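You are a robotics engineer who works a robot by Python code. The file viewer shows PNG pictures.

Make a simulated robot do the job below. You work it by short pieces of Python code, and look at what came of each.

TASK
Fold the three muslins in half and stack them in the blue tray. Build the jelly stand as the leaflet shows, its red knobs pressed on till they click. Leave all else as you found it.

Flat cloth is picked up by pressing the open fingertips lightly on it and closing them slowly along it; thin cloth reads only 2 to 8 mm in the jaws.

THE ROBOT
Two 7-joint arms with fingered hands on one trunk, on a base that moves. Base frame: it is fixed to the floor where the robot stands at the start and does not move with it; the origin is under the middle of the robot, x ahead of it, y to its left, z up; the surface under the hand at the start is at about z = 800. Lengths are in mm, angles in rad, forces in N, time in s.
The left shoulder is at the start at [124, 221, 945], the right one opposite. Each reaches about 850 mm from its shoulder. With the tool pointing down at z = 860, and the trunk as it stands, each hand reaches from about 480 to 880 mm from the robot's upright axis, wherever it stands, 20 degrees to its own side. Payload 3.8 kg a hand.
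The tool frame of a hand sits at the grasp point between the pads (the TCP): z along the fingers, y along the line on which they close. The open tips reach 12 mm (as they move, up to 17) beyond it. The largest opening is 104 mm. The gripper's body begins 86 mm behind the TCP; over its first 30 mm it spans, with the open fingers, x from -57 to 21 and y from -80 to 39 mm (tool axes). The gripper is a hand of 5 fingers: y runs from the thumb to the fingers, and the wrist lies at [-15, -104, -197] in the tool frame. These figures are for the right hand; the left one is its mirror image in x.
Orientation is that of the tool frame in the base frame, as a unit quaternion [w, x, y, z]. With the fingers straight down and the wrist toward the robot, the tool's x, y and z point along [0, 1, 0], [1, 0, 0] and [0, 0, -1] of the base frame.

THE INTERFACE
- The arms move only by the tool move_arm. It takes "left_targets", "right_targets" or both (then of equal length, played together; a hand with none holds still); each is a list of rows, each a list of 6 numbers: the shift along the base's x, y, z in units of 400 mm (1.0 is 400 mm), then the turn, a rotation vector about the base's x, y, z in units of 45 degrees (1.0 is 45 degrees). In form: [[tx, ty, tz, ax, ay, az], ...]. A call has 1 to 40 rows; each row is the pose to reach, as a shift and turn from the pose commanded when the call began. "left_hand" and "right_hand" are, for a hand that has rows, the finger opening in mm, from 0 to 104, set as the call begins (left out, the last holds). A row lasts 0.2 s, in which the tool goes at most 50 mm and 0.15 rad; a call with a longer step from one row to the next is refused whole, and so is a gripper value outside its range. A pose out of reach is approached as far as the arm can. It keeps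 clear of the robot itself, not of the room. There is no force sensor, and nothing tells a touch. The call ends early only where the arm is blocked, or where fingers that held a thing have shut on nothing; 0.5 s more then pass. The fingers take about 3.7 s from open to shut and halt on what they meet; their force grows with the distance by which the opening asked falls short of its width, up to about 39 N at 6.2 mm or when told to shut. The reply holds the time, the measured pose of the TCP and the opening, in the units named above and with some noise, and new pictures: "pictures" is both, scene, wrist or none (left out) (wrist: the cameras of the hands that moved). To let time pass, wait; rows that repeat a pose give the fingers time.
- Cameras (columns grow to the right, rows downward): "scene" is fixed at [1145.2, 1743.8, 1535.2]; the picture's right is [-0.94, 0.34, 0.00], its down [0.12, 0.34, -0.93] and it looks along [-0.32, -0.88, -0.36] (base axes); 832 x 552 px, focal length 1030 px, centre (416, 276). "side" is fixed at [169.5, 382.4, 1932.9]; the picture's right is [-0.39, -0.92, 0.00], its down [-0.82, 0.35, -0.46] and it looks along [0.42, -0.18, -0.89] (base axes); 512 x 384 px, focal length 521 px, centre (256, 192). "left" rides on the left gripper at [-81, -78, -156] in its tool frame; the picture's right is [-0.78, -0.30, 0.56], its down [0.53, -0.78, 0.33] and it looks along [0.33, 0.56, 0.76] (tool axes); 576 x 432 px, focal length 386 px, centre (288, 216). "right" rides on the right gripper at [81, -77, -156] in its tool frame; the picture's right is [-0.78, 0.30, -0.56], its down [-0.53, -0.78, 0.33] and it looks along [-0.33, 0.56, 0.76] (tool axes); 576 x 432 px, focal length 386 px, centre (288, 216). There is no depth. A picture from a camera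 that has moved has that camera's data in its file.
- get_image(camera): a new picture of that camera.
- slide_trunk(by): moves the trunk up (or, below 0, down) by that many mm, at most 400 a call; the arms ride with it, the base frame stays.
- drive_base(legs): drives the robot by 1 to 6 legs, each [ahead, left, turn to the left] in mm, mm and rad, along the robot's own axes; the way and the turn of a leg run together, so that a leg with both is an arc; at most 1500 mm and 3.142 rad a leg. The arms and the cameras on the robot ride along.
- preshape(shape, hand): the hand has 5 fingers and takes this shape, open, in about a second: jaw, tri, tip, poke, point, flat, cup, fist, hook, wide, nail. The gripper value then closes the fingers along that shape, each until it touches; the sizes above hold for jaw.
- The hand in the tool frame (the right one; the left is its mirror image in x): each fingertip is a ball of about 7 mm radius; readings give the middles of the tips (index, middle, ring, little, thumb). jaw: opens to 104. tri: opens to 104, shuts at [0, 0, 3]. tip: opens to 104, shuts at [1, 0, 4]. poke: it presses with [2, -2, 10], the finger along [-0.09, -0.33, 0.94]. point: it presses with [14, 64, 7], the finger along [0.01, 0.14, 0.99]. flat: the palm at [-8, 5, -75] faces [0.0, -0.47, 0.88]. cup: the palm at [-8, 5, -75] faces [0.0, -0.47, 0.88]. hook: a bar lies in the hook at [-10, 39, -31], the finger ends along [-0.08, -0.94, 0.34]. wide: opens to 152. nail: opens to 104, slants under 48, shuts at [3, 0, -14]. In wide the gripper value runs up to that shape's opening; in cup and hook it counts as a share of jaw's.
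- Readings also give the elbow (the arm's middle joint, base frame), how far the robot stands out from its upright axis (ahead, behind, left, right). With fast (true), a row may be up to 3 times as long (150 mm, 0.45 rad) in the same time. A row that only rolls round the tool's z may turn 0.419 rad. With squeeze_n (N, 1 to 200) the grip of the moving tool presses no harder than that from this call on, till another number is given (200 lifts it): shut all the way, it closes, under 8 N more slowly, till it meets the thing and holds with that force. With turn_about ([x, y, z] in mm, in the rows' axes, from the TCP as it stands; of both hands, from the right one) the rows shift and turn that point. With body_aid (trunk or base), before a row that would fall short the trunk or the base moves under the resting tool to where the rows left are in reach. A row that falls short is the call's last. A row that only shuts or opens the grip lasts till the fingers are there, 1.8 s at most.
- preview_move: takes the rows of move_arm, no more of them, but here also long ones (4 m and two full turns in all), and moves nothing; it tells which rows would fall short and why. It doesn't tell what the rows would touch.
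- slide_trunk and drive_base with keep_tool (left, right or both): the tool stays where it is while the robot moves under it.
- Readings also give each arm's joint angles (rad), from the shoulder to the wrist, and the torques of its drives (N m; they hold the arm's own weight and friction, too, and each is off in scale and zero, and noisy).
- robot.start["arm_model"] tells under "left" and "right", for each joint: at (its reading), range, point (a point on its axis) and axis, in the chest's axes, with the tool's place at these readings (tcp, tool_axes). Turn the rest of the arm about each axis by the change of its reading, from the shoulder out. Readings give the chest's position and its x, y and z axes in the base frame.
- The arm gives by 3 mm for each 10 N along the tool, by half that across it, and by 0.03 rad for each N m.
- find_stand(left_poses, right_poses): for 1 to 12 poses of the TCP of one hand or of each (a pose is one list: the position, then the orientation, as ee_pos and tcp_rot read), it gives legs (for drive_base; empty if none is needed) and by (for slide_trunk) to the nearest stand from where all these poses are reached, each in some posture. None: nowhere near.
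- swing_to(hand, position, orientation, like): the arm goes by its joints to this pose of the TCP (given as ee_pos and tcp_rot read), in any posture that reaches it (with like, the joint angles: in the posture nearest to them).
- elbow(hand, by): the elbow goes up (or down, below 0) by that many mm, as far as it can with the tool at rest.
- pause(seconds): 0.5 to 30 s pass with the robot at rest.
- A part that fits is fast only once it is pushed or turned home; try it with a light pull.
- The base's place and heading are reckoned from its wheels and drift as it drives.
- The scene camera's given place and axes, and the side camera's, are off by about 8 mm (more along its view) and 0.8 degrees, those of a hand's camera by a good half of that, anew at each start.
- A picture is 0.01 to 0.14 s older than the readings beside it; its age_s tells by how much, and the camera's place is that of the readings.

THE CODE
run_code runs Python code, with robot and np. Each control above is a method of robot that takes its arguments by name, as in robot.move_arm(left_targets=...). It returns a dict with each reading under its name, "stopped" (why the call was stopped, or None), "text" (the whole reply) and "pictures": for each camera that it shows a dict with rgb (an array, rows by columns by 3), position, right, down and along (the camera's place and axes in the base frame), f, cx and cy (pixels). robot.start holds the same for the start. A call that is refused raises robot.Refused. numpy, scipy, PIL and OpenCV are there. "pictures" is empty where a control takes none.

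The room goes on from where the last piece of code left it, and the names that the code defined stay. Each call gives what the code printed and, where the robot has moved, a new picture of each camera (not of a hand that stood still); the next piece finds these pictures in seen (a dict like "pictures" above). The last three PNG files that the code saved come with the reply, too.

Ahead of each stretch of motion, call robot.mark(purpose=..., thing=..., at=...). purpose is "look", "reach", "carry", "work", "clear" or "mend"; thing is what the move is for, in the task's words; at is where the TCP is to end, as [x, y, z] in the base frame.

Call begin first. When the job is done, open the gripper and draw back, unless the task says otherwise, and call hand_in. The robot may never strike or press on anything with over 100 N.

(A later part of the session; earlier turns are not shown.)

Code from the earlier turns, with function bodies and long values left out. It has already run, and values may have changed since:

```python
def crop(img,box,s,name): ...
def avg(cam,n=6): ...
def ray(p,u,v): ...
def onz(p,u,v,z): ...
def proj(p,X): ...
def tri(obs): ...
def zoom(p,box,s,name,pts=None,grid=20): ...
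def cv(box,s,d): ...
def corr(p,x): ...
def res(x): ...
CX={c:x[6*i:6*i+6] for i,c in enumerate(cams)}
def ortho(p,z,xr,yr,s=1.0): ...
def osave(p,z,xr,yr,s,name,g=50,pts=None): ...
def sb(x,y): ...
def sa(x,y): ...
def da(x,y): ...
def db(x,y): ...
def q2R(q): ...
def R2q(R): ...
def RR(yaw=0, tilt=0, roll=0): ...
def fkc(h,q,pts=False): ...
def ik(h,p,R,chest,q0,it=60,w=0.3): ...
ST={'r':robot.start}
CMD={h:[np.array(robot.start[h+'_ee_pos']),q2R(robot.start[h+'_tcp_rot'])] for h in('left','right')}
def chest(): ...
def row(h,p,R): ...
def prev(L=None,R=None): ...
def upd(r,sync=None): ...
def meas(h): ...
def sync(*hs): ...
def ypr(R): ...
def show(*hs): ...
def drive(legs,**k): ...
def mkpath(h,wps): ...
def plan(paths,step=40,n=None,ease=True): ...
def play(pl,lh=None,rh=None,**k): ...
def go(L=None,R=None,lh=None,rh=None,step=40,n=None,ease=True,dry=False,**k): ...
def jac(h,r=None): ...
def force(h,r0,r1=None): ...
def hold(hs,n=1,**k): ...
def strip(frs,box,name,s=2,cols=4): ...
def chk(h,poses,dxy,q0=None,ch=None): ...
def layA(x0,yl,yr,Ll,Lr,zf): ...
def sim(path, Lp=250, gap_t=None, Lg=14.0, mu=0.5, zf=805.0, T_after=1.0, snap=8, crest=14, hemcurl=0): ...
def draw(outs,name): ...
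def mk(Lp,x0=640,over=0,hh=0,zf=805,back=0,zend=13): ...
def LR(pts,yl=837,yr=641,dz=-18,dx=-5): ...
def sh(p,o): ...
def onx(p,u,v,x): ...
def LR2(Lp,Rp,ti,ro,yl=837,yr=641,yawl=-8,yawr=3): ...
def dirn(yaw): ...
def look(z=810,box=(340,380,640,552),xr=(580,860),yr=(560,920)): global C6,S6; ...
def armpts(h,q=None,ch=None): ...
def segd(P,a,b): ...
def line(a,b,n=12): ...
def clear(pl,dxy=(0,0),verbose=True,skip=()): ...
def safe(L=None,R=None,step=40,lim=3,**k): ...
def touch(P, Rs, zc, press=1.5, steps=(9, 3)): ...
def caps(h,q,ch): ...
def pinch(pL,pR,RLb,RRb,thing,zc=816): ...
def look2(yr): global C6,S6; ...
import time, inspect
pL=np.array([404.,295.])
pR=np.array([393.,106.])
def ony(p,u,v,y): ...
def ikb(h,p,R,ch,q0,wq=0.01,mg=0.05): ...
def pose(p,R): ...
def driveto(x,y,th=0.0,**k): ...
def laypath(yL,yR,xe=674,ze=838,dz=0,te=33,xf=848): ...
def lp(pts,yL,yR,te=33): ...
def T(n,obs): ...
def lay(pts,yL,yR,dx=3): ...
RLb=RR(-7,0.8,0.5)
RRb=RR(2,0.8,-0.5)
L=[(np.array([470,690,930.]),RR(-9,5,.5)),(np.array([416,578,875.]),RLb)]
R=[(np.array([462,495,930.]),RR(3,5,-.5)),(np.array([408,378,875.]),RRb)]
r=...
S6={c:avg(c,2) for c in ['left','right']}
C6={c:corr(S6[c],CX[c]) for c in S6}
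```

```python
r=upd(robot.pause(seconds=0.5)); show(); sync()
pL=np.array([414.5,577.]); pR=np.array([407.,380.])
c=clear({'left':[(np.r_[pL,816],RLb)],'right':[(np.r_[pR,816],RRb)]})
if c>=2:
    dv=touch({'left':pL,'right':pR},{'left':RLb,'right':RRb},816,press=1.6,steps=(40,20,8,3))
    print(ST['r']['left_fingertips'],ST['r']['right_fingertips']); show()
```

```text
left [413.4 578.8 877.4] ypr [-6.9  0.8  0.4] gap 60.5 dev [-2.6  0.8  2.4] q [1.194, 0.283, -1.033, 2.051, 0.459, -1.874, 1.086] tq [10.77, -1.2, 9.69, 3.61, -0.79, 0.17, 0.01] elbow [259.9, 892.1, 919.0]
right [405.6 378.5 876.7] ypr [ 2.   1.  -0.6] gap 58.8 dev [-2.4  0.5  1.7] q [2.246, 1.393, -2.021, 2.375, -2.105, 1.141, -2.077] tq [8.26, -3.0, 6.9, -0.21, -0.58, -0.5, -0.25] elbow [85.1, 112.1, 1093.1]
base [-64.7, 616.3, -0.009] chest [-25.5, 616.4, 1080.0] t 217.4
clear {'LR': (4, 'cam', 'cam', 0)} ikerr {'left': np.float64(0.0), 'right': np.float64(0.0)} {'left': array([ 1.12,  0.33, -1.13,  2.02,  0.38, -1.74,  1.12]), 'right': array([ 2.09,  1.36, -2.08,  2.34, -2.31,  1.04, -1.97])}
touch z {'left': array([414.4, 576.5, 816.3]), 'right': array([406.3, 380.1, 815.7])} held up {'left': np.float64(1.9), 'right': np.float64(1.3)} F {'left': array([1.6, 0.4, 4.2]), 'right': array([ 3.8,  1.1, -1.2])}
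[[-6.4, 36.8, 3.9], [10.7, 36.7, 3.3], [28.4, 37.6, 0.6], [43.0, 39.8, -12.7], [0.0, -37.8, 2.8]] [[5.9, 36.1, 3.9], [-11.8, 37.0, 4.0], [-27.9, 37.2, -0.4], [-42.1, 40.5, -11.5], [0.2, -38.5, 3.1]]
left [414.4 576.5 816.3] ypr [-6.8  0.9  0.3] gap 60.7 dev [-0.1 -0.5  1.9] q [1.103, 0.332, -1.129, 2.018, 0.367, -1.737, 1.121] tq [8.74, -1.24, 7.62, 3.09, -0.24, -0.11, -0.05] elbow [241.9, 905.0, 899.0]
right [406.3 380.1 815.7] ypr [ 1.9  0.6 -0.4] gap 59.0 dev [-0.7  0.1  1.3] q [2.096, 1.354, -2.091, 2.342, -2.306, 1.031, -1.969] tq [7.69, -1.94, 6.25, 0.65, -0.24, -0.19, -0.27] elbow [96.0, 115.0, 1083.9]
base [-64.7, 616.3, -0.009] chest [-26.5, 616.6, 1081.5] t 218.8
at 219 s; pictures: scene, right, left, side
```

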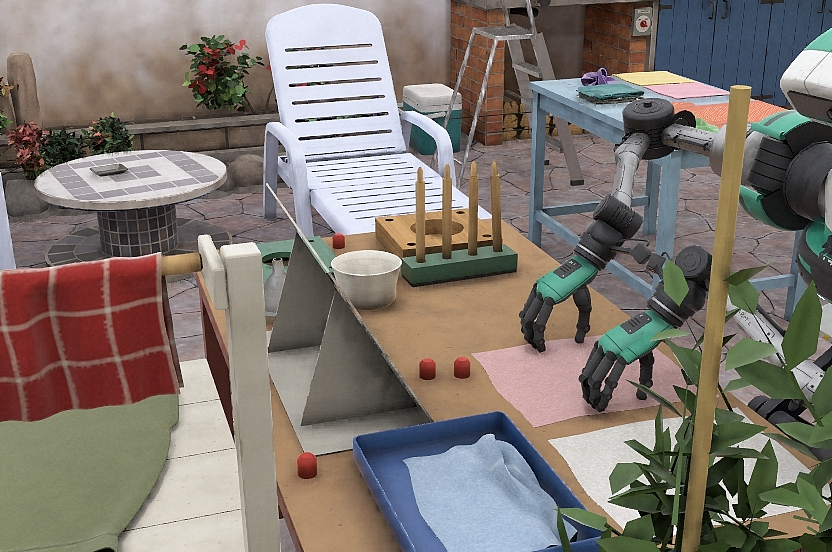

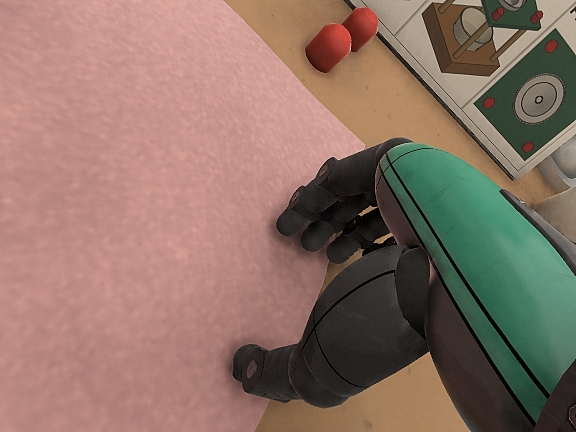

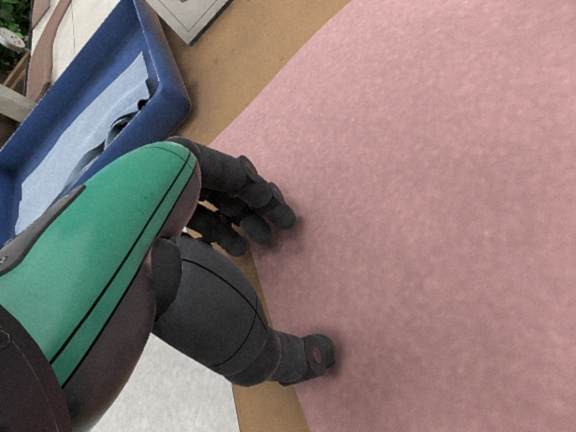

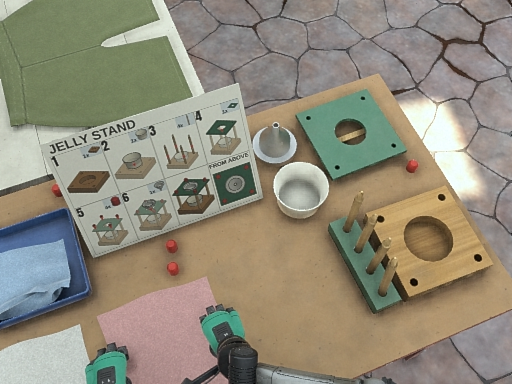

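```python
robot.mark(purpose='work',thing='pink muslin',at=[*pR,816])
r=play({'left':[(CMD['left'][0]+[0,0,0.0],CMD['left'][1])],'right':[(CMD['right'][0]+[0,0,-0.6],CMD['right'][1])]},lh=0,rh=0,squeeze_n=14)
print(r['left_fingertips'],r['right_fingertips']); show()
look2((300,660))
osave(C6['scene'],798,(200,620),(300,660),2.2,'c.png',g=20)
```

```text
[[-4.8, 1.6, 4.1], [10.7, 12.1, 2.1], [28.9, 1.2, -0.2], [43.3, 4.4, -12.6], [0.1, -11.3, 2.1]] [[4.0, 0.7, 3.7], [-11.3, -0.4, 2.7], [-28.6, -0.2, 0.1], [-42.0, 0.1, -11.7], [0.8, -13.2, 1.3]]
left [414.1 576.5 815.6] ypr [-6.9  0.9  0.3] gap 5.2 dev [-0.4 -0.5  1.2] q [1.103, 0.332, -1.129, 2.019, 0.365, -1.735, 1.122] tq [9.14, -1.08, 8.32, 3.22, -0.52, -0.1, -0.09] elbow [240.9, 905.0, 899.0]
right [406.6 381.3 816.9] ypr [ 1.9  0.8 -0.3] gap 2.3 dev [-0.4  1.3  3.1] q [2.096, 1.354, -2.089, 2.342, -2.306, 1.031, -1.969] tq [6.03, -1.24, 4.32, 0.2, 0.01, 0.39, -0.33] elbow [96.9, 114.9, 1084.0]
base [-64.7, 616.3, -0.009] chest [-26.7, 616.9, 1081.5] t 222.2
at 223 s; pictures: scene, right, left, side, a.png, b.png, c.png
```

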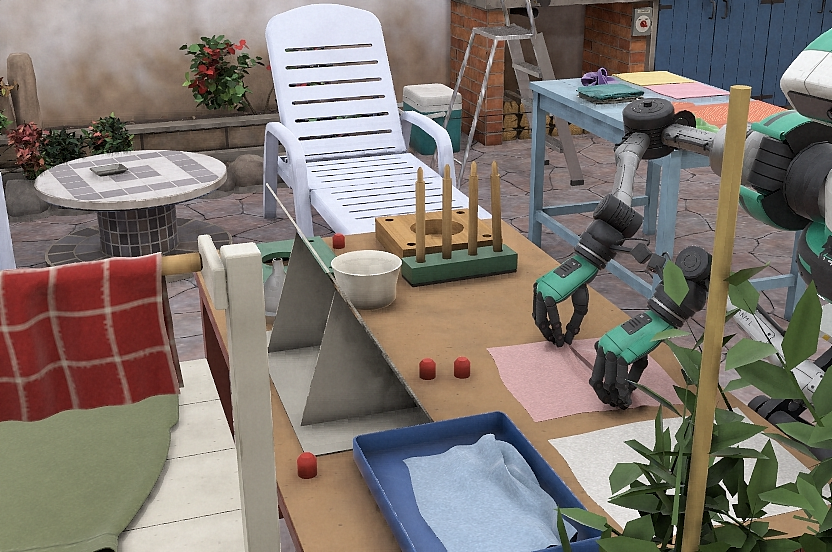

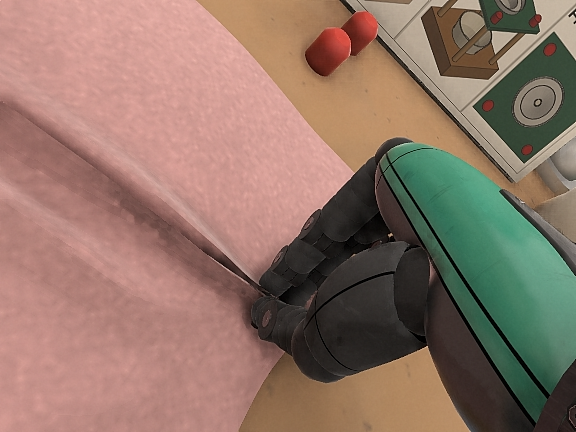

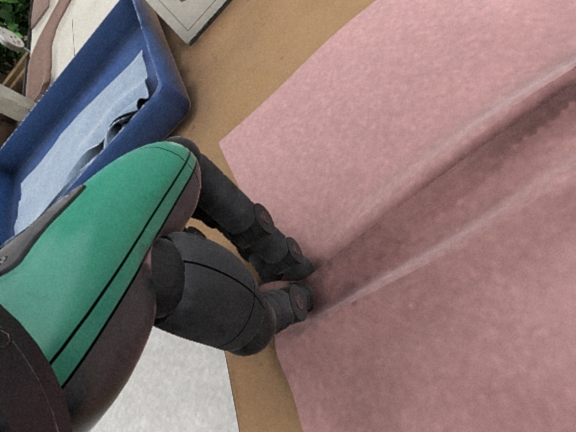

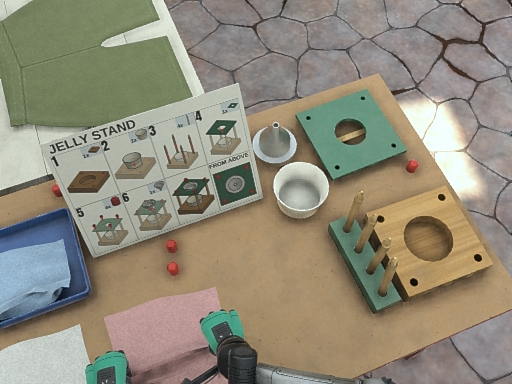

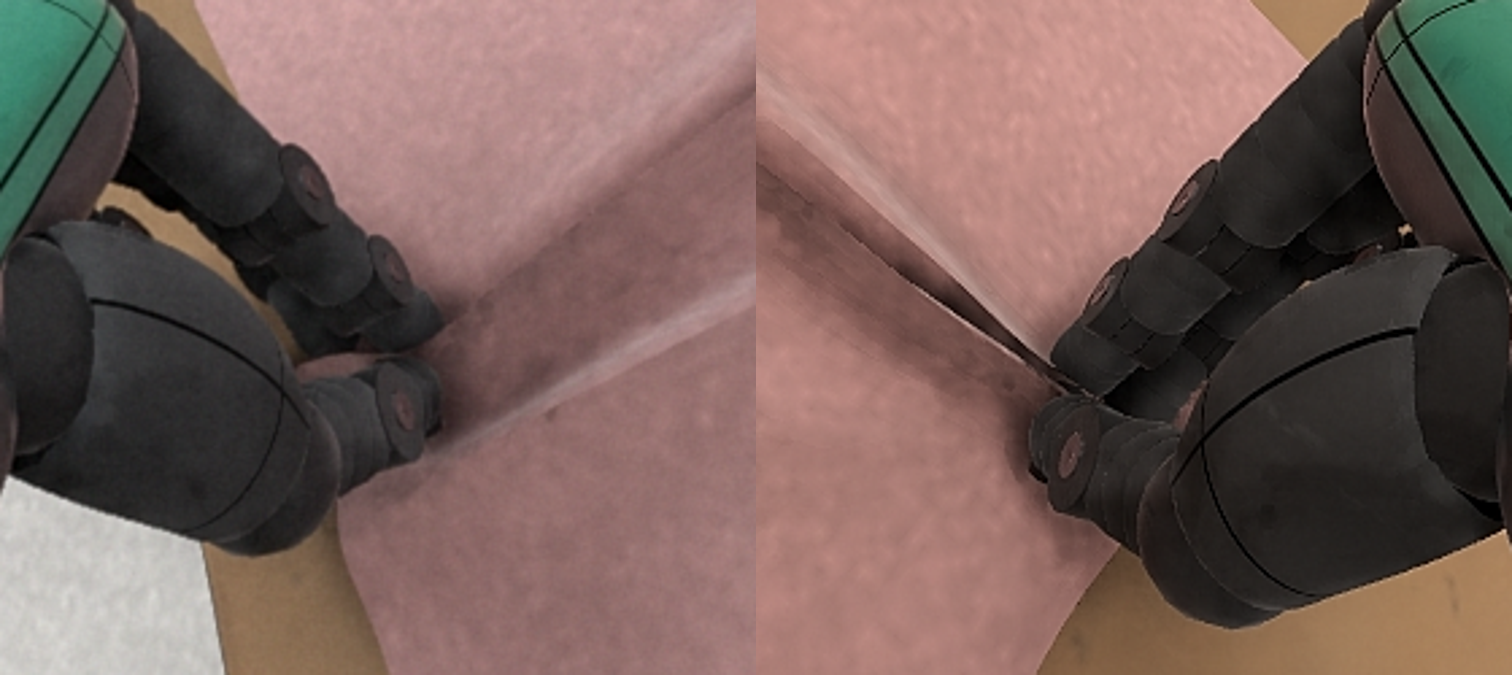

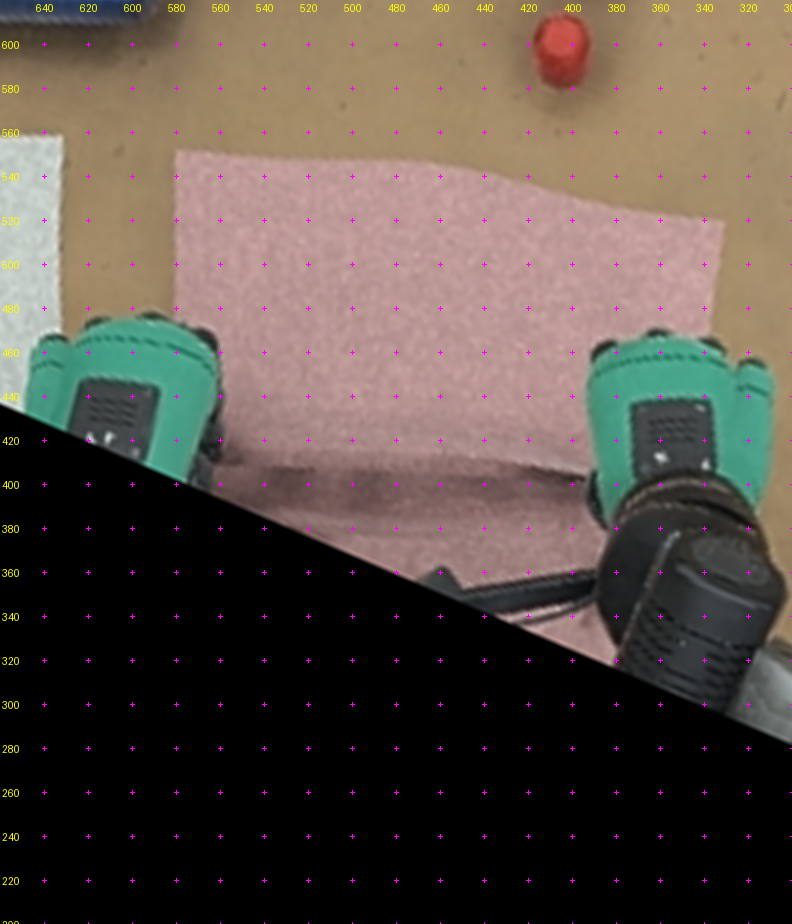

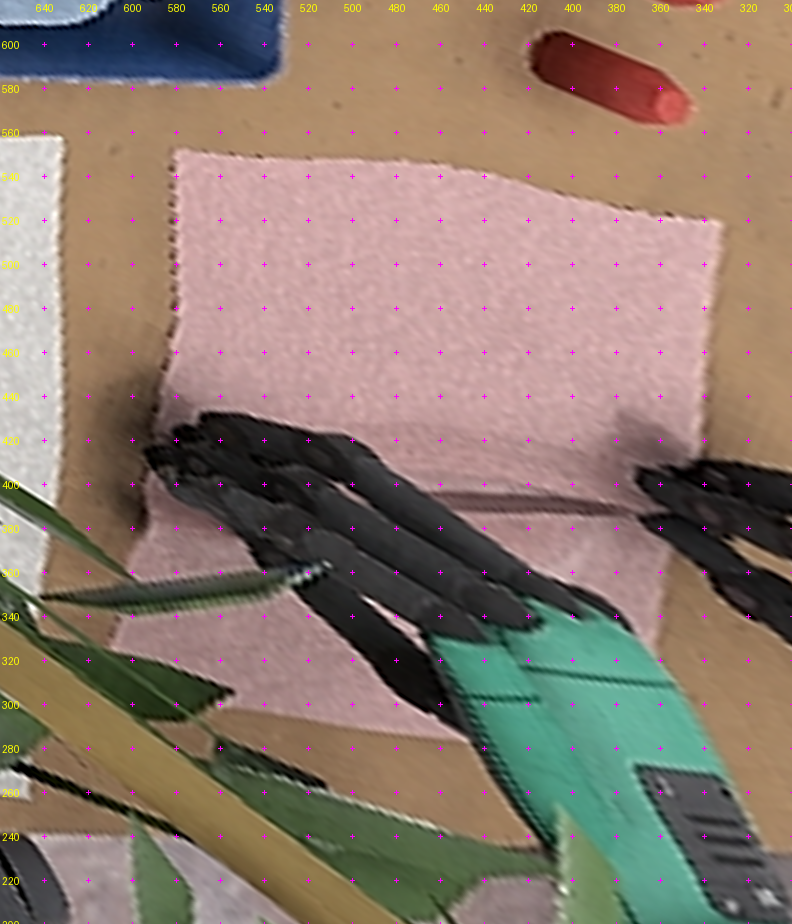

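```python
robot.mark(purpose='carry',thing='pink muslin',at=[670,650,845])
pl0=CMD['left'][0].copy(); pr0=CMD['right'][0].copy()
L=[(pl0+[0,-1,25],RLb),(pl0+[6,2,100],RLb),(np.array([440,600,1012.]),RR(-8,4,.5))]
R=[(pr0+[0,1,25],RRb),(pr0+[8,4,100],RRb),(np.array([436,404,1012.]),RR(4,4,-.5))]
if safe(L=L,R=R,step=22):
    r=go(L=L,R=R,step=22,squeeze_n=11)
    print(r['left_fingertips'],r['right_fingertips']); show()
time.sleep(1.5)
S6={c:avg(c,2) for c in ['left','right','scene']}
C6={c:corr(S6[c],CX[c]) for c in S6}
zoom(S6['scene'],(500,200,680,420),5,'a.png')
```

```text
clear {'LR': (2, 'cam', 'cam', 2)} ikerr {'left': np.float64(0.0), 'right': np.float64(0.0)} {'left': array([ 1.68,  0.39, -1.07,  1.96,  0.9 , -1.83,  1.15]), 'right': array([ 2.24,  1.23, -1.62,  2.2 , -1.8 ,  1.34, -2.21])}
at 223 s; pictures: scene, side, a.png
```

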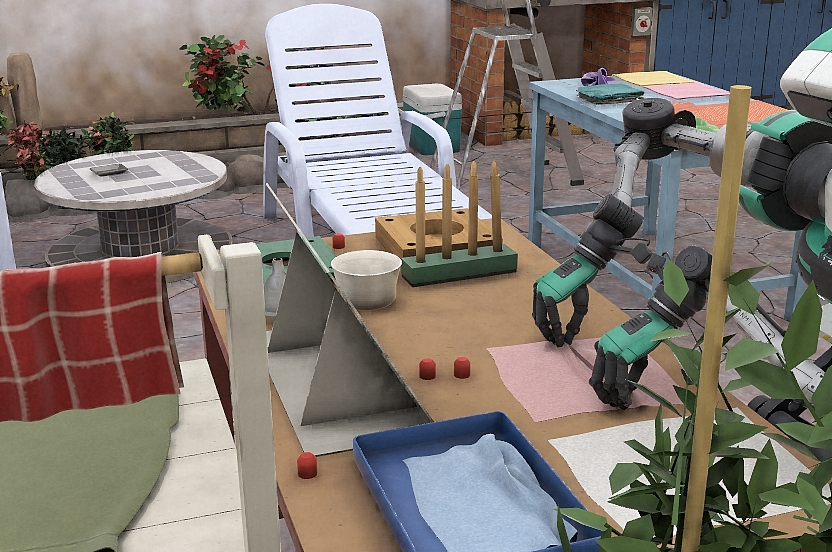

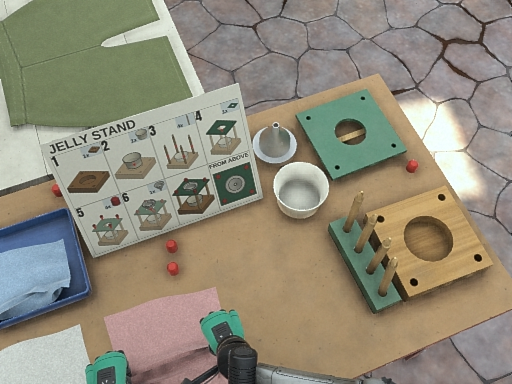

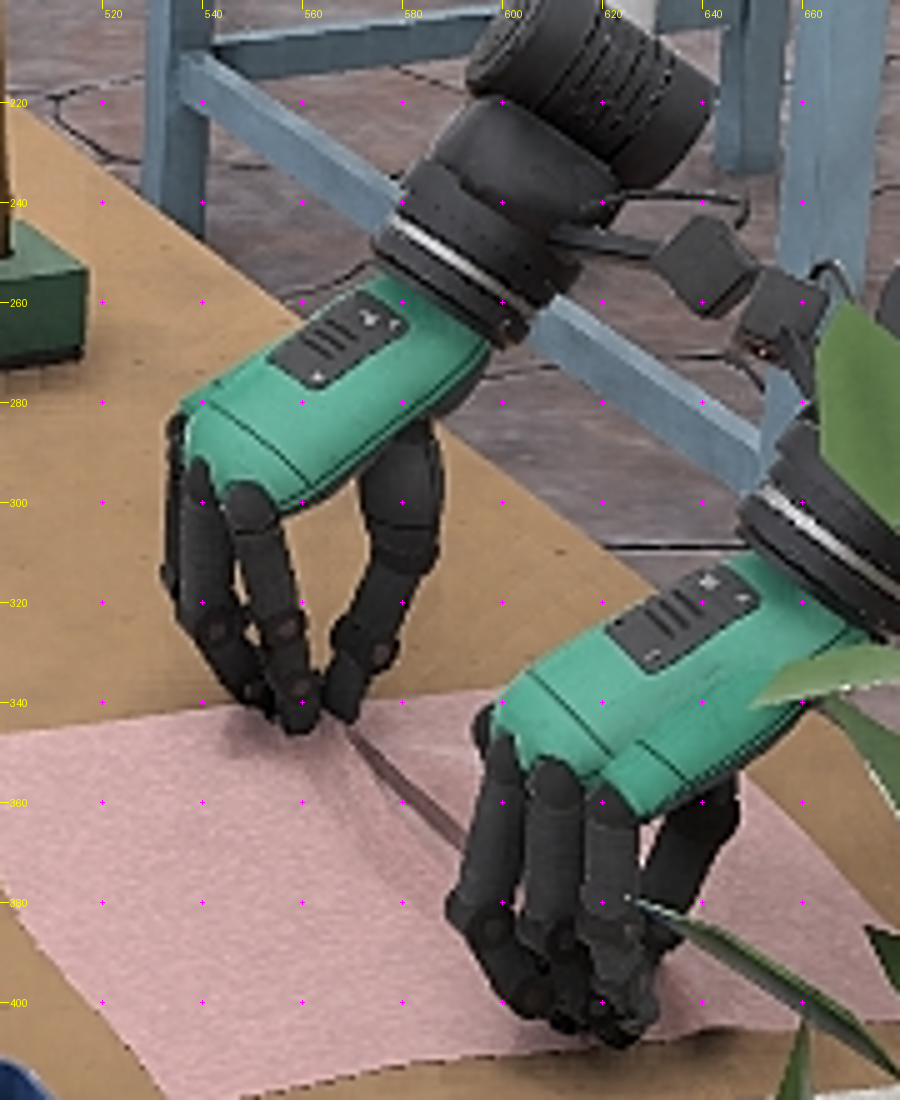

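```python
L=[(pl0+[0,0,25],RR(-8,0.8,.3)),(pl0+[6,3,100],RR(-10,2,.3)),(np.array([440,600,1012.]),RR(-11,4,.3))]
R=[(pr0+[0,0,25],RR(3,.8,-.3)),(pr0+[8,4,100],RR(4,2,-.3)),(np.array([436,404,1012.]),RR(5,4,-.3))]
if safe(L=L,R=R,step=22):
    r=go(L=L,R=R,step=22,squeeze_n=11)
    print(r['left_fingertips'],r['right_fingertips']); show()
time.sleep(1.5)
S6={c:avg(c,2) for c in ['left','right','scene']}
C6={c:corr(S6[c],CX[c]) for c in S6}
zoom(S6['scene'],(500,200,680,420),5,'a.png')
```

```text
clear {'LR': (6, 'cam', 'cam', 0)} ikerr {'left': np.float64(0.0), 'right': np.float64(0.0)} {'left': array([ 1.66,  0.4 , -1.04,  1.97,  0.91, -1.81,  1.09]), 'right': array([ 2.24,  1.23, -1.62,  2.2 , -1.8 ,  1.33, -2.23])}
[[-7.9, 2.8, 3.9], [11.4, 10.8, 2.3], [27.4, -0.6, -0.4], [43.2, 2.3, -12.5], [0.2, -9.8, 2.1]] [[3.6, -0.1, 3.3], [-12.6, -1.0, 3.4], [-28.6, -0.2, 0.1], [-42.0, 0.1, -11.7], [1.7, -14.9, 1.9]]
left [ 440.   599.8 1011.3] ypr [-11.    3.9   0.4] gap 4.6 dev [ 0.  -0.2 -0.7] q [1.614, 0.374, -0.998, 1.97, 0.866, -1.848, 1.066] tq [11.36, -0.3, 11.44, 0.73, -0.87, 0.11, -0.06] elbow [295.1, 917.9, 1034.9]
right [ 435.7  404.4 1012.4] ypr [ 5.2  4.1 -0.4] gap 0.0 dev [-0.3  0.4  0.4] q [2.471, 1.222, -1.861, 2.204, -1.752, 1.264, -2.218] tq [9.3, -3.01, 7.24, -1.97, -0.68, -0.6, -0.2] elbow [113.0, 130.1, 1144.1]
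base [-64.8, 616.3, -0.009] chest [-25.7, 616.3, 1081.1] t 225.3
at 226 s; pictures: scene, right, left, side, a.png
```

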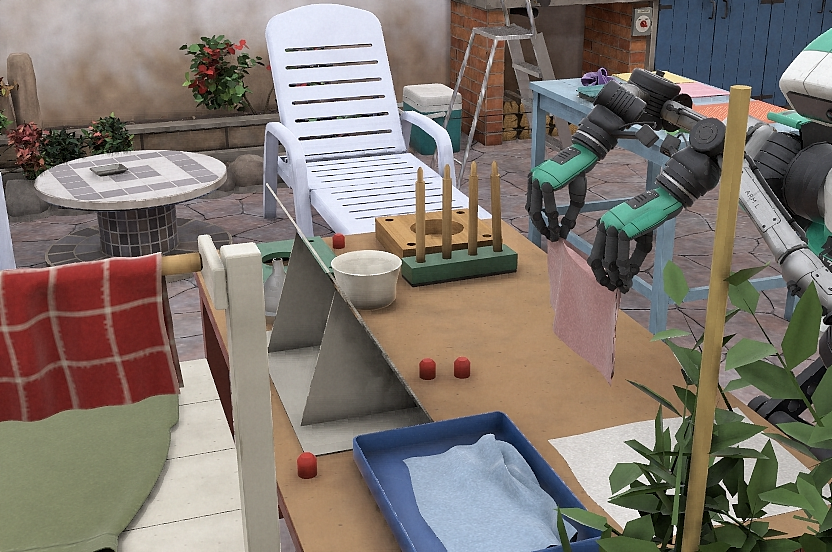

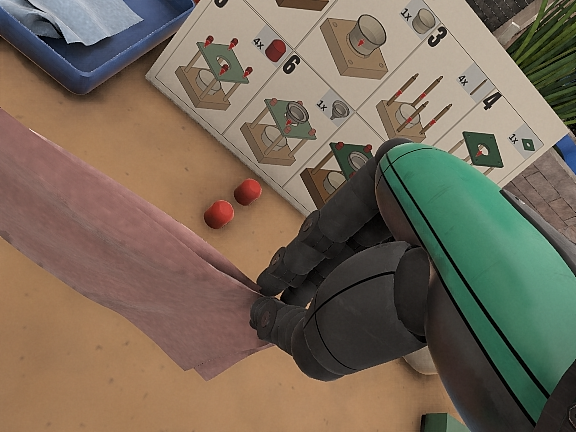

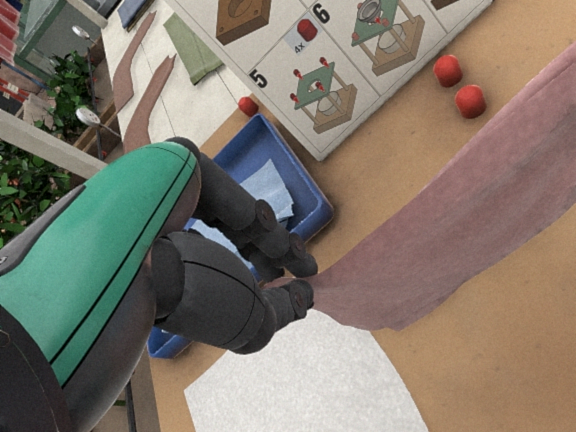

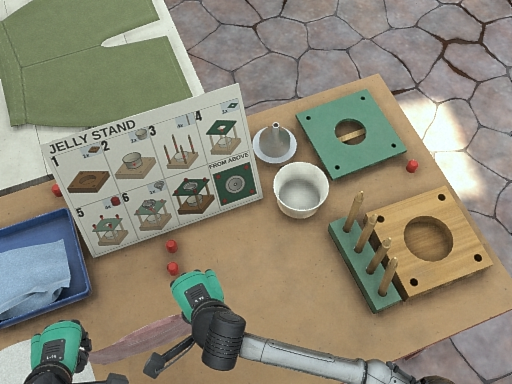

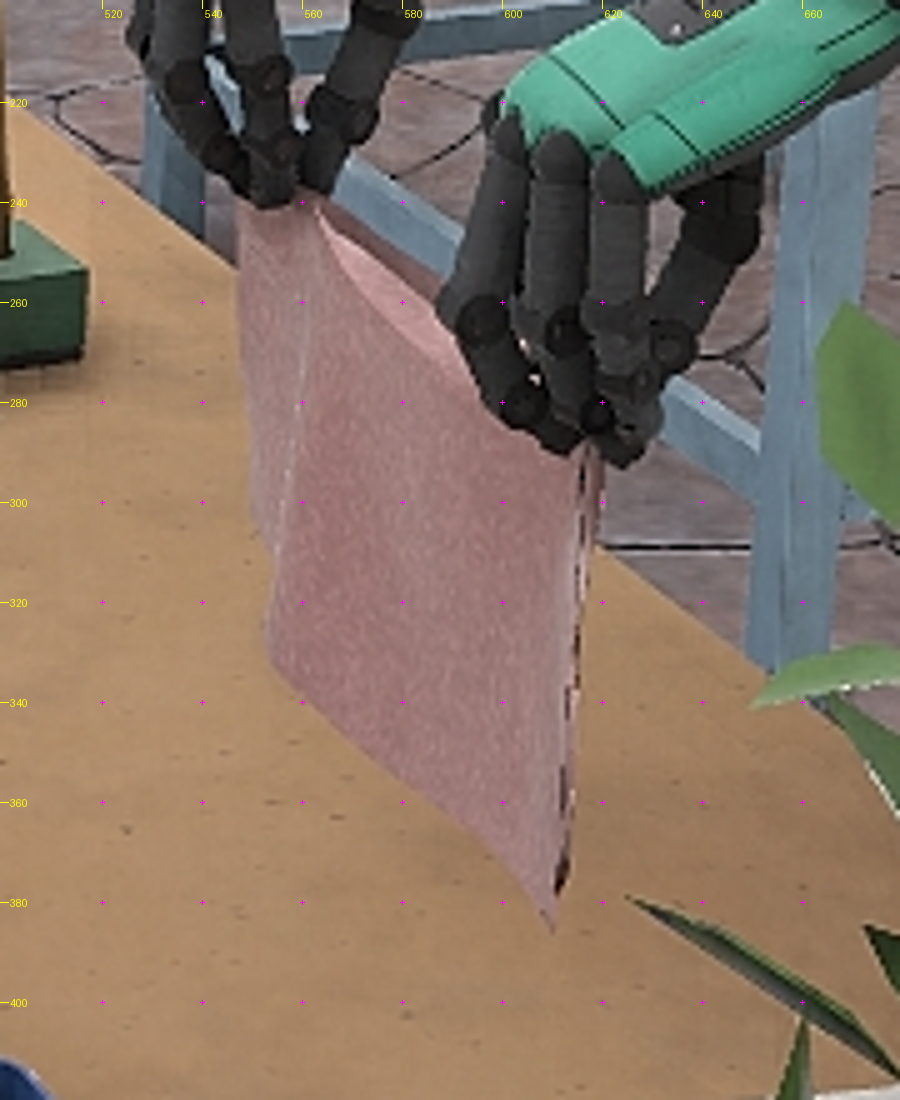

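```python
r=driveto(2,620,-0.01); time.sleep(.6); r=upd(robot.pause(seconds=0.5)); sync()
def lay(pts,yL,yR,dx=3):
    return [(np.array([p[0]+dx,yL+(p[3] if len(p)>3 else 0),p[1]]),RR(-11,p[2],0.3)) for p in pts],[(np.array([p[0]-dx,yR+(p[3] if len(p)>3 else 0),p[1]]),RR(5,p[2],-0.3)) for p in pts]
L,R=lay([(560,1016,8,-110),(640,1018,14,-20),(730,1020,22,0),(846,1016,33,0)],846,650,dx=4)
if safe(L=L,R=R,step=35):
    r=go(L=L,R=R,step=35); show()
time.sleep(1.5)
S6={c:avg(c,2) for c in ['scene']}
zoom(S6['scene'],(290,300,470,552),4.5,'a.png',grid=20)
```

```text
clear {('right', 'leaflet'): (49, 'palm_o', 14), 'LR': (19, 'cam', 'cam', 0)} ikerr {'left': np.float64(0.0), 'right': np.float64(0.0)} {'left': array([ 1.62,  0.51, -0.94,  0.91,  0.95, -0.66,  0.14]), 'right': array([ 1.97, -0.1 , -1.83,  0.54, -2.19,  0.63, -2.12])}
left [ 849.9  845.1 1016.2] ypr [-11.3  32.9   0.4] gap 4.4 dev [-0.1 -0.9  0.2] q [1.578, 0.48, -0.834, 0.909, 0.892, -0.695, 0.099] tq [16.45, 1.5, 8.87, 4.28, -0.51, 0.69, -0.02] elbow [351.0, 954.2, 1031.0]
right [ 841.8  649.9 1016.4] ypr [ 5.  33.1 -0.1] gap 0.0 dev [-0.2 -0.1  0.4] q [1.963, -0.087, -1.787, 0.559, -2.231, 0.639, -2.112] tq [18.02, 2.02, 3.43, -2.84, -0.62, -0.39, -0.29] elbow [365.0, 451.0, 1111.8]
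base [2.9, 622.3, -0.008] chest [42.3, 620.2, 1081.2] t 233.5
at 234 s; pictures: scene, right, left, side, a.png
```

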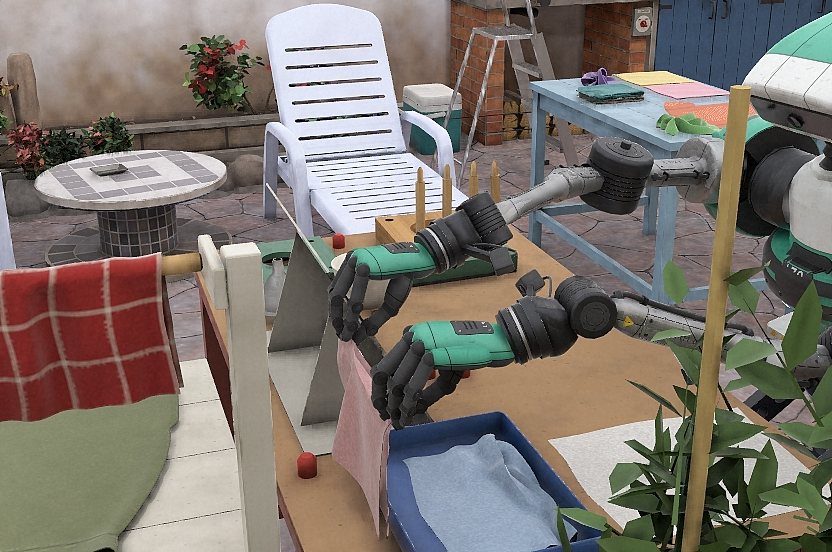

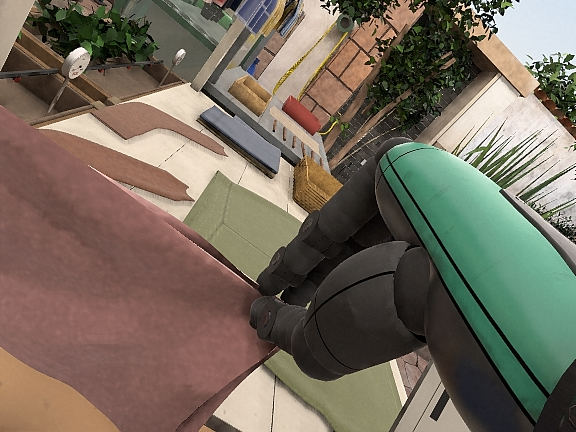

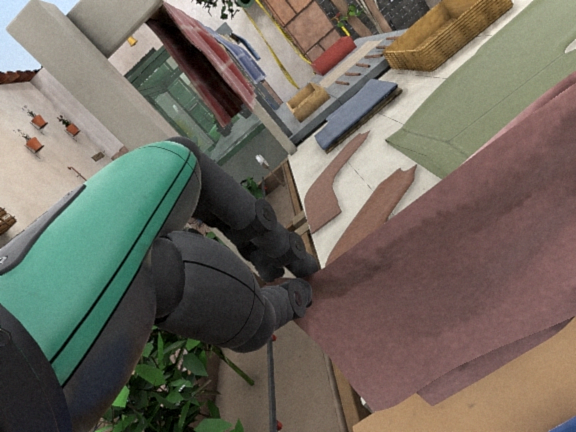

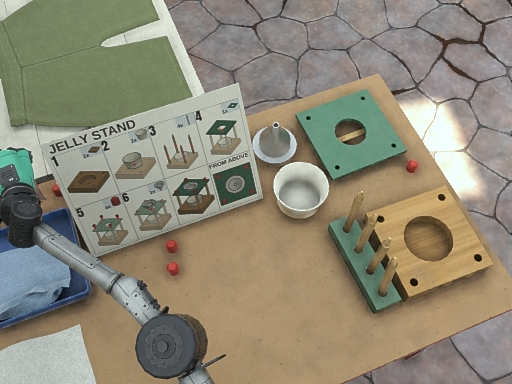

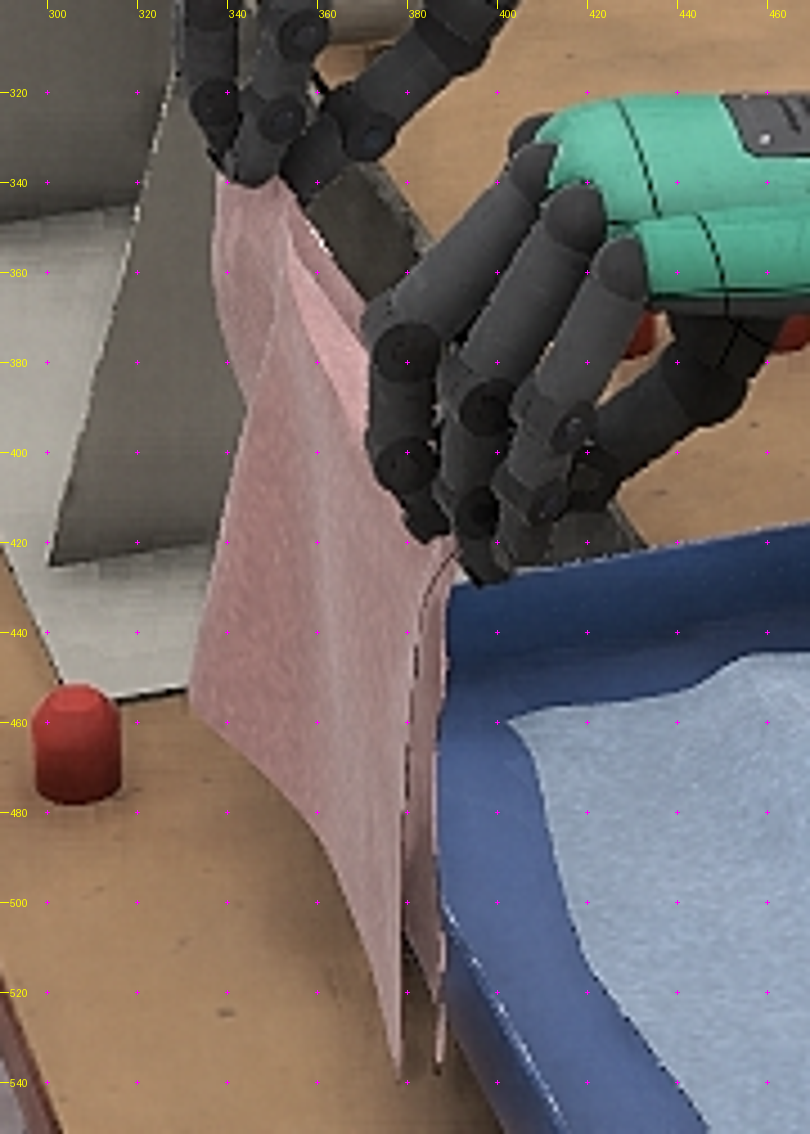

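```python
s=sh(corr(S6['scene'],CX['scene']),np.array([0,6,4.]))
S7={c:avg(c,2) for c in ['left','right']}; C7={c:corr(S7[c],CX[c]) for c in S7}
print(tri([(C7['left'],372,410),(s,387,538)]), tri([(C7['left'],431,405),(s,378.5,540)]))
for u,v in [(0,345),(40,372),(80,392),(120,431),(150,440),(178,431)]: print('R',u,[onz(C7['right'],u,v,z).round(0).tolist() for z in (875,890)])
for u,v,y in [(331,457,720),(331,457,740),(344,390,625)]: print(ony(s,u,v,y).round(0))
L,R=lay([(856,985,35)],846,650,dx=2); go(L=L,R=R,dry=True)
```

```text
(array([874.87878734, 876.63559851, 882.79795658]), [array([0. , 0.6]), array([-0.3, -0.2])]) (array([873.94397068, 843.72990208, 857.66720191]), [array([0. , 0.3]), array([-0.2, -0.1])])
R 0 [[857.0, 747.0, 875.0], [845.0, 745.0, 890.0]]
R 40 [[853.0, 720.0, 875.0], [842.0, 720.0, 890.0]]
R 80 [[853.0, 695.0, 875.0], [842.0, 696.0, 890.0]]
R 120 [[843.0, 663.0, 875.0], [832.0, 666.0, 890.0]]
R 150 [[846.0, 643.0, 875.0], [835.0, 648.0, 890.0]]
R 178 [[859.0, 627.0, 875.0], [848.0, 633.0, 890.0]]
[891. 720. 894.]
[896. 740. 906.]
[846. 625. 926.]
2 rows: every row is in reach
left fingertips at the last pose, as now bent (base frame): [[861.0, 837.0, 984.0], [870.0, 854.0, 989.0], [863.0, 873.0, 985.0], [860.0, 889.0, 996.0], [852.0, 848.0, 978.0]]
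right fingertips at the last pose, as now bent (base frame): [[855.0, 654.0, 983.0], [856.0, 638.0, 982.0], [855.0, 622.0, 985.0], [851.0, 607.0, 996.0], [842.0, 650.0, 976.0]]
at 234 s; pictures: scene, side
```

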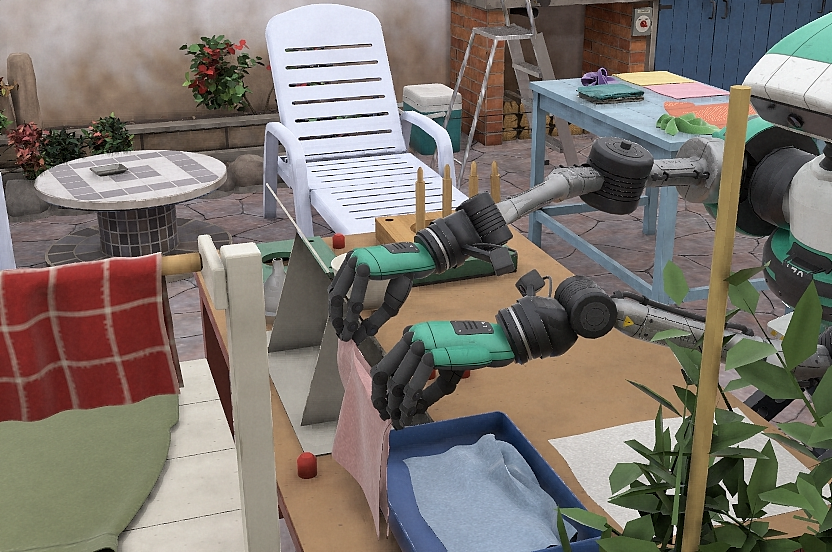

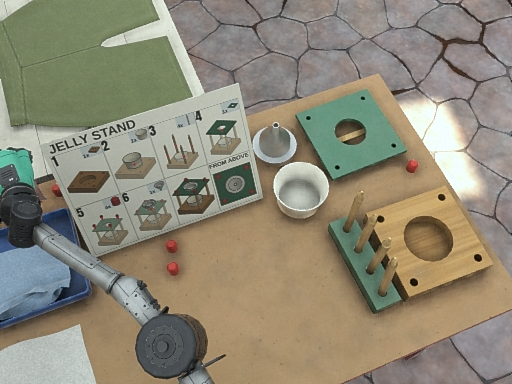

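```python
L,R=lay([(854,982,35),(849,956,35),(808,938,34),(757,912,33),(710,876,33),(682,844,33)],846,650,dx=2)
robot.mark(purpose='work',thing='pink muslin',at=[680,650,844])
if safe(L=L,R=R,step=20):
    r=go(L=L,R=R,step=20); show()
time.sleep(1)
look(z=813,box=(340,330,640,552),xr=(600,860),yr=(580,920))
```

```text
clear {('right', 'leaflet'): (25, 'palm_o', 3), 'LR': (37, 'cam', 'cam', 14)} ikerr {'left': np.float64(0.0), 'right': np.float64(0.0)} {'left': array([ 0.82,  0.92, -0.69,  1.8 ,  0.36, -0.63,  0.75]), 'right': array([ 1.99,  0.22, -2.14,  1.58, -2.81,  1.05, -1.17])}
left [683.5 846.3 845. ] ypr [-11.   33.5   0.6] gap 4.4 dev [-0.5  0.3  1. ] q [0.806, 0.911, -0.668, 1.801, 0.34, -0.628, 0.74] tq [10.13, 3.31, 11.79, 4.09, -0.46, 0.53, -0.03] elbow [210.0, 1059.2, 923.9]
right [680.1 649.7 845.6] ypr [ 4.9 33.2 -0.1] gap 0.0 dev [ 0.1 -0.3  1.6] q [1.899, 0.272, -2.032, 1.581, -2.868, 1.077, -1.255] tq [15.12, 0.5, 7.12, -1.71, -0.81, 0.31, -0.26] elbow [366.0, 343.1, 1088.2]
base [2.9, 622.3, -0.008] chest [41.3, 620.5, 1082.2] t 237.7
at 238 s; pictures: scene, right, left, side, a.png, b.png, c.png
```

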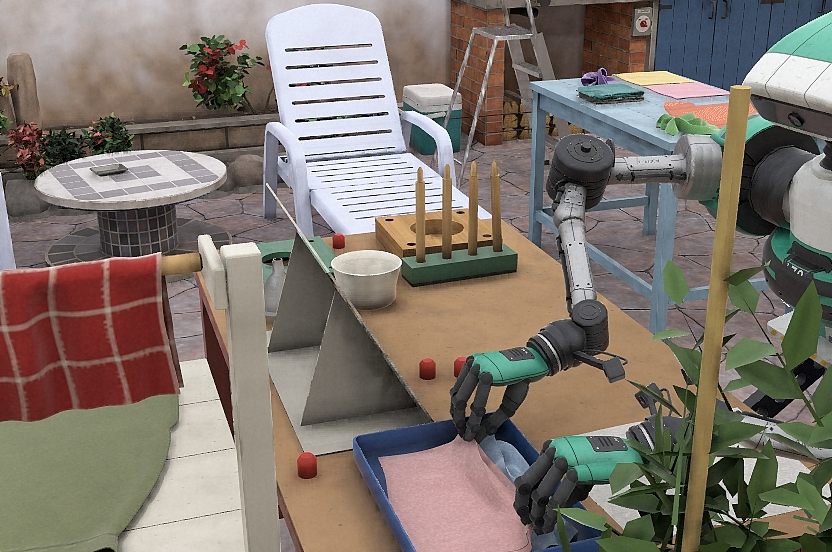

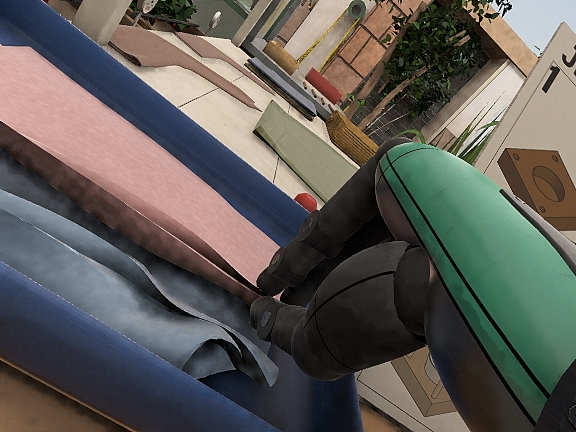

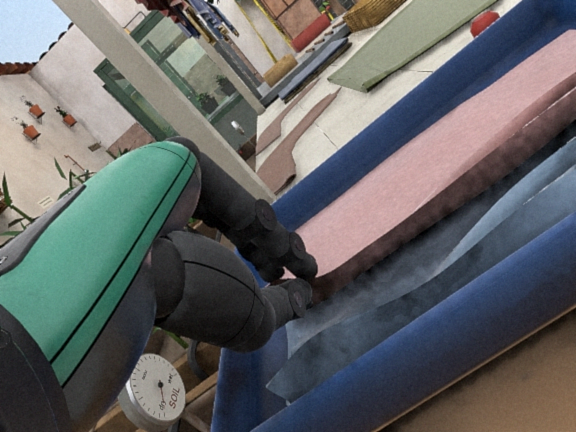

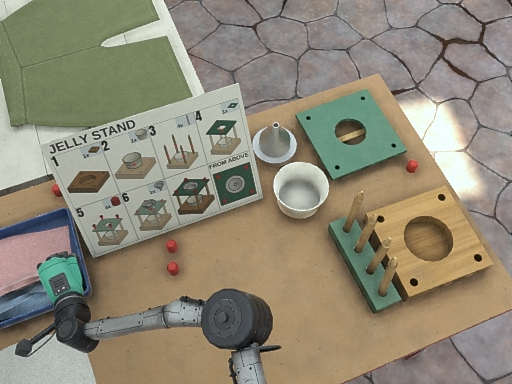

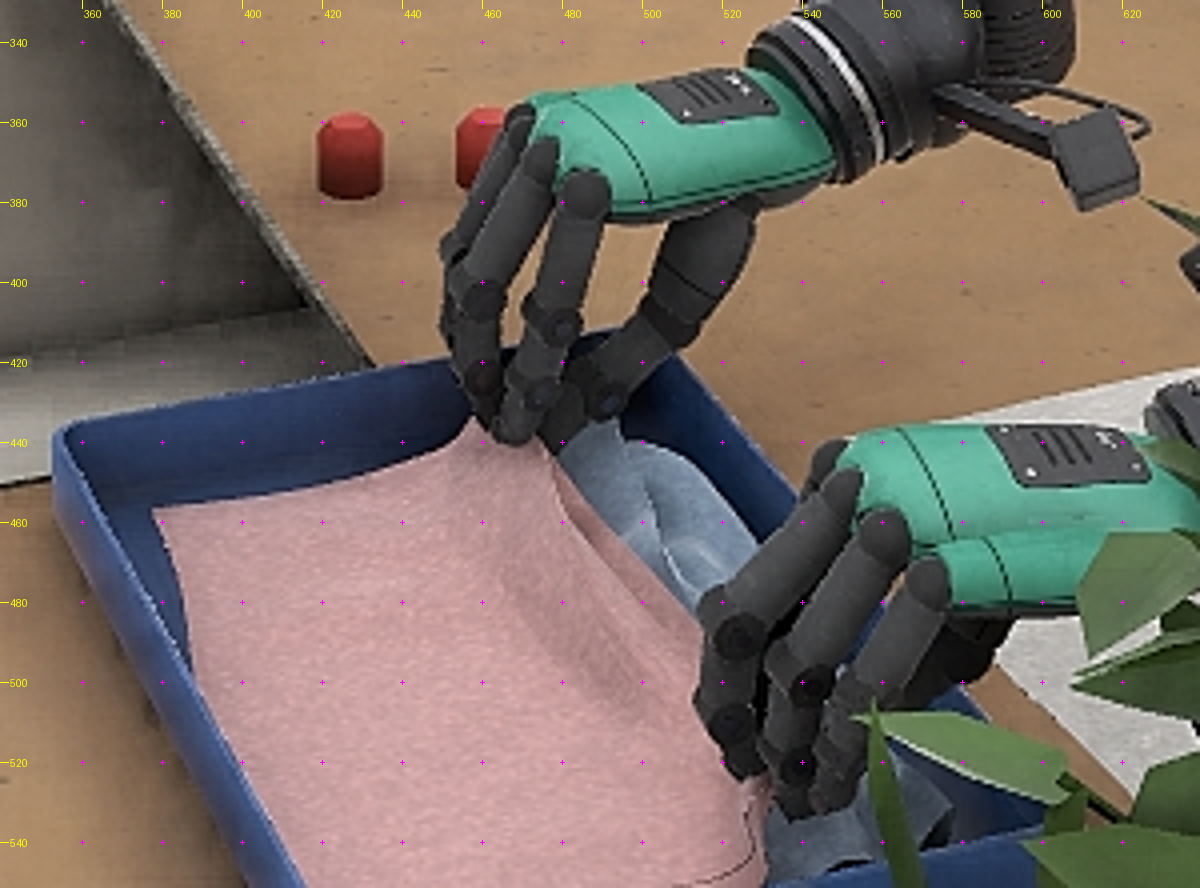

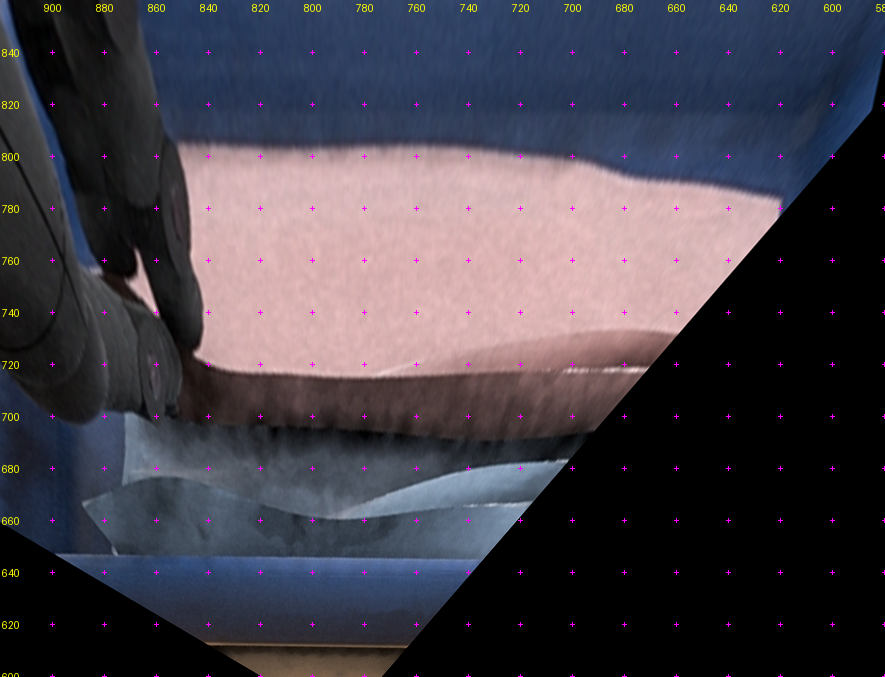

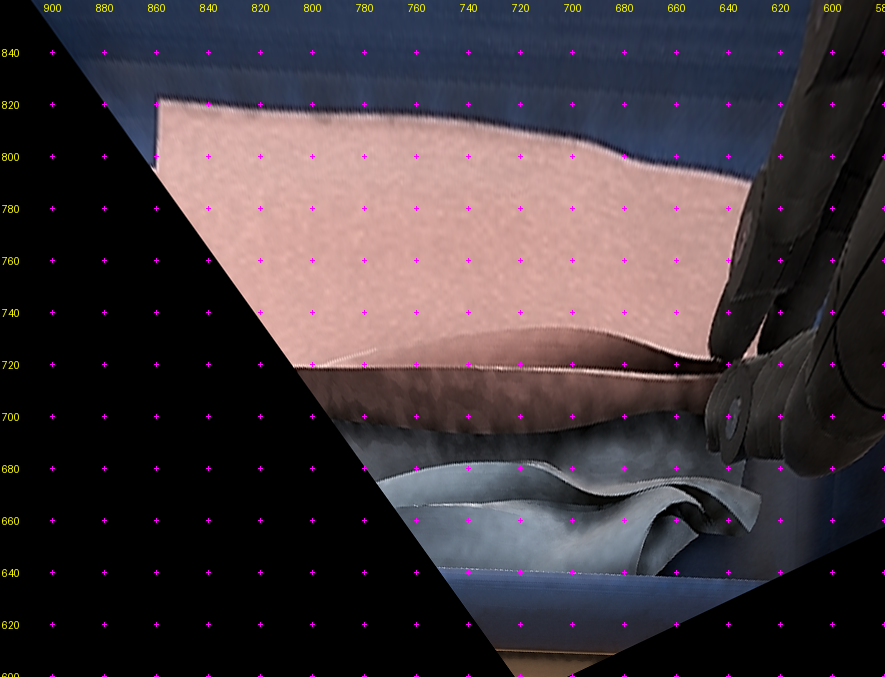

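```python
L,R=lay([(677,836,33)],846,650,dx=2)
r=go(L=L,R=R,n=2)
if not r['stopped']:
    robot.mark(purpose='clear',thing='pink muslin',at=[607,650,945])
    r=hold(['left','right'],1,lh=22,rh=22)
    L,R=lay([(672,852,33),(652,888,27),(610,945,12)],846,652)
    r=go(L=L,R=R,step=22); show()
time.sleep(1)
look(z=813,box=(340,330,640,552),xr=(600,860),yr=(580,920))
```

```text
left [612.5 846.3 945.1] ypr [-10.8  12.1   0.3] gap 22.3 dev [-0.5  0.3  0.1] q [1.164, 1.005, -0.675, 1.957, 0.92, -1.258, 0.553] tq [10.8, 2.26, 11.67, 1.91, -0.46, 0.44, -0.05] elbow [236.9, 1076.1, 988.0]
right [606.7 652.2 945.8] ypr [ 4.9 11.9 -0.3] gap 19.9 dev [-0.3  0.2  0.8] q [2.187, 0.346, -1.861, 1.719, -2.101, 1.162, -1.676] tq [14.06, 1.03, 7.42, -2.77, -0.88, -0.24, -0.2] elbow [345.0, 324.1, 1170.9]
base [2.9, 622.3, -0.008] chest [42.3, 620.3, 1081.5] t 241.7
at 242 s; pictures: scene, right, left, side, a.png, b.png, c.png
```

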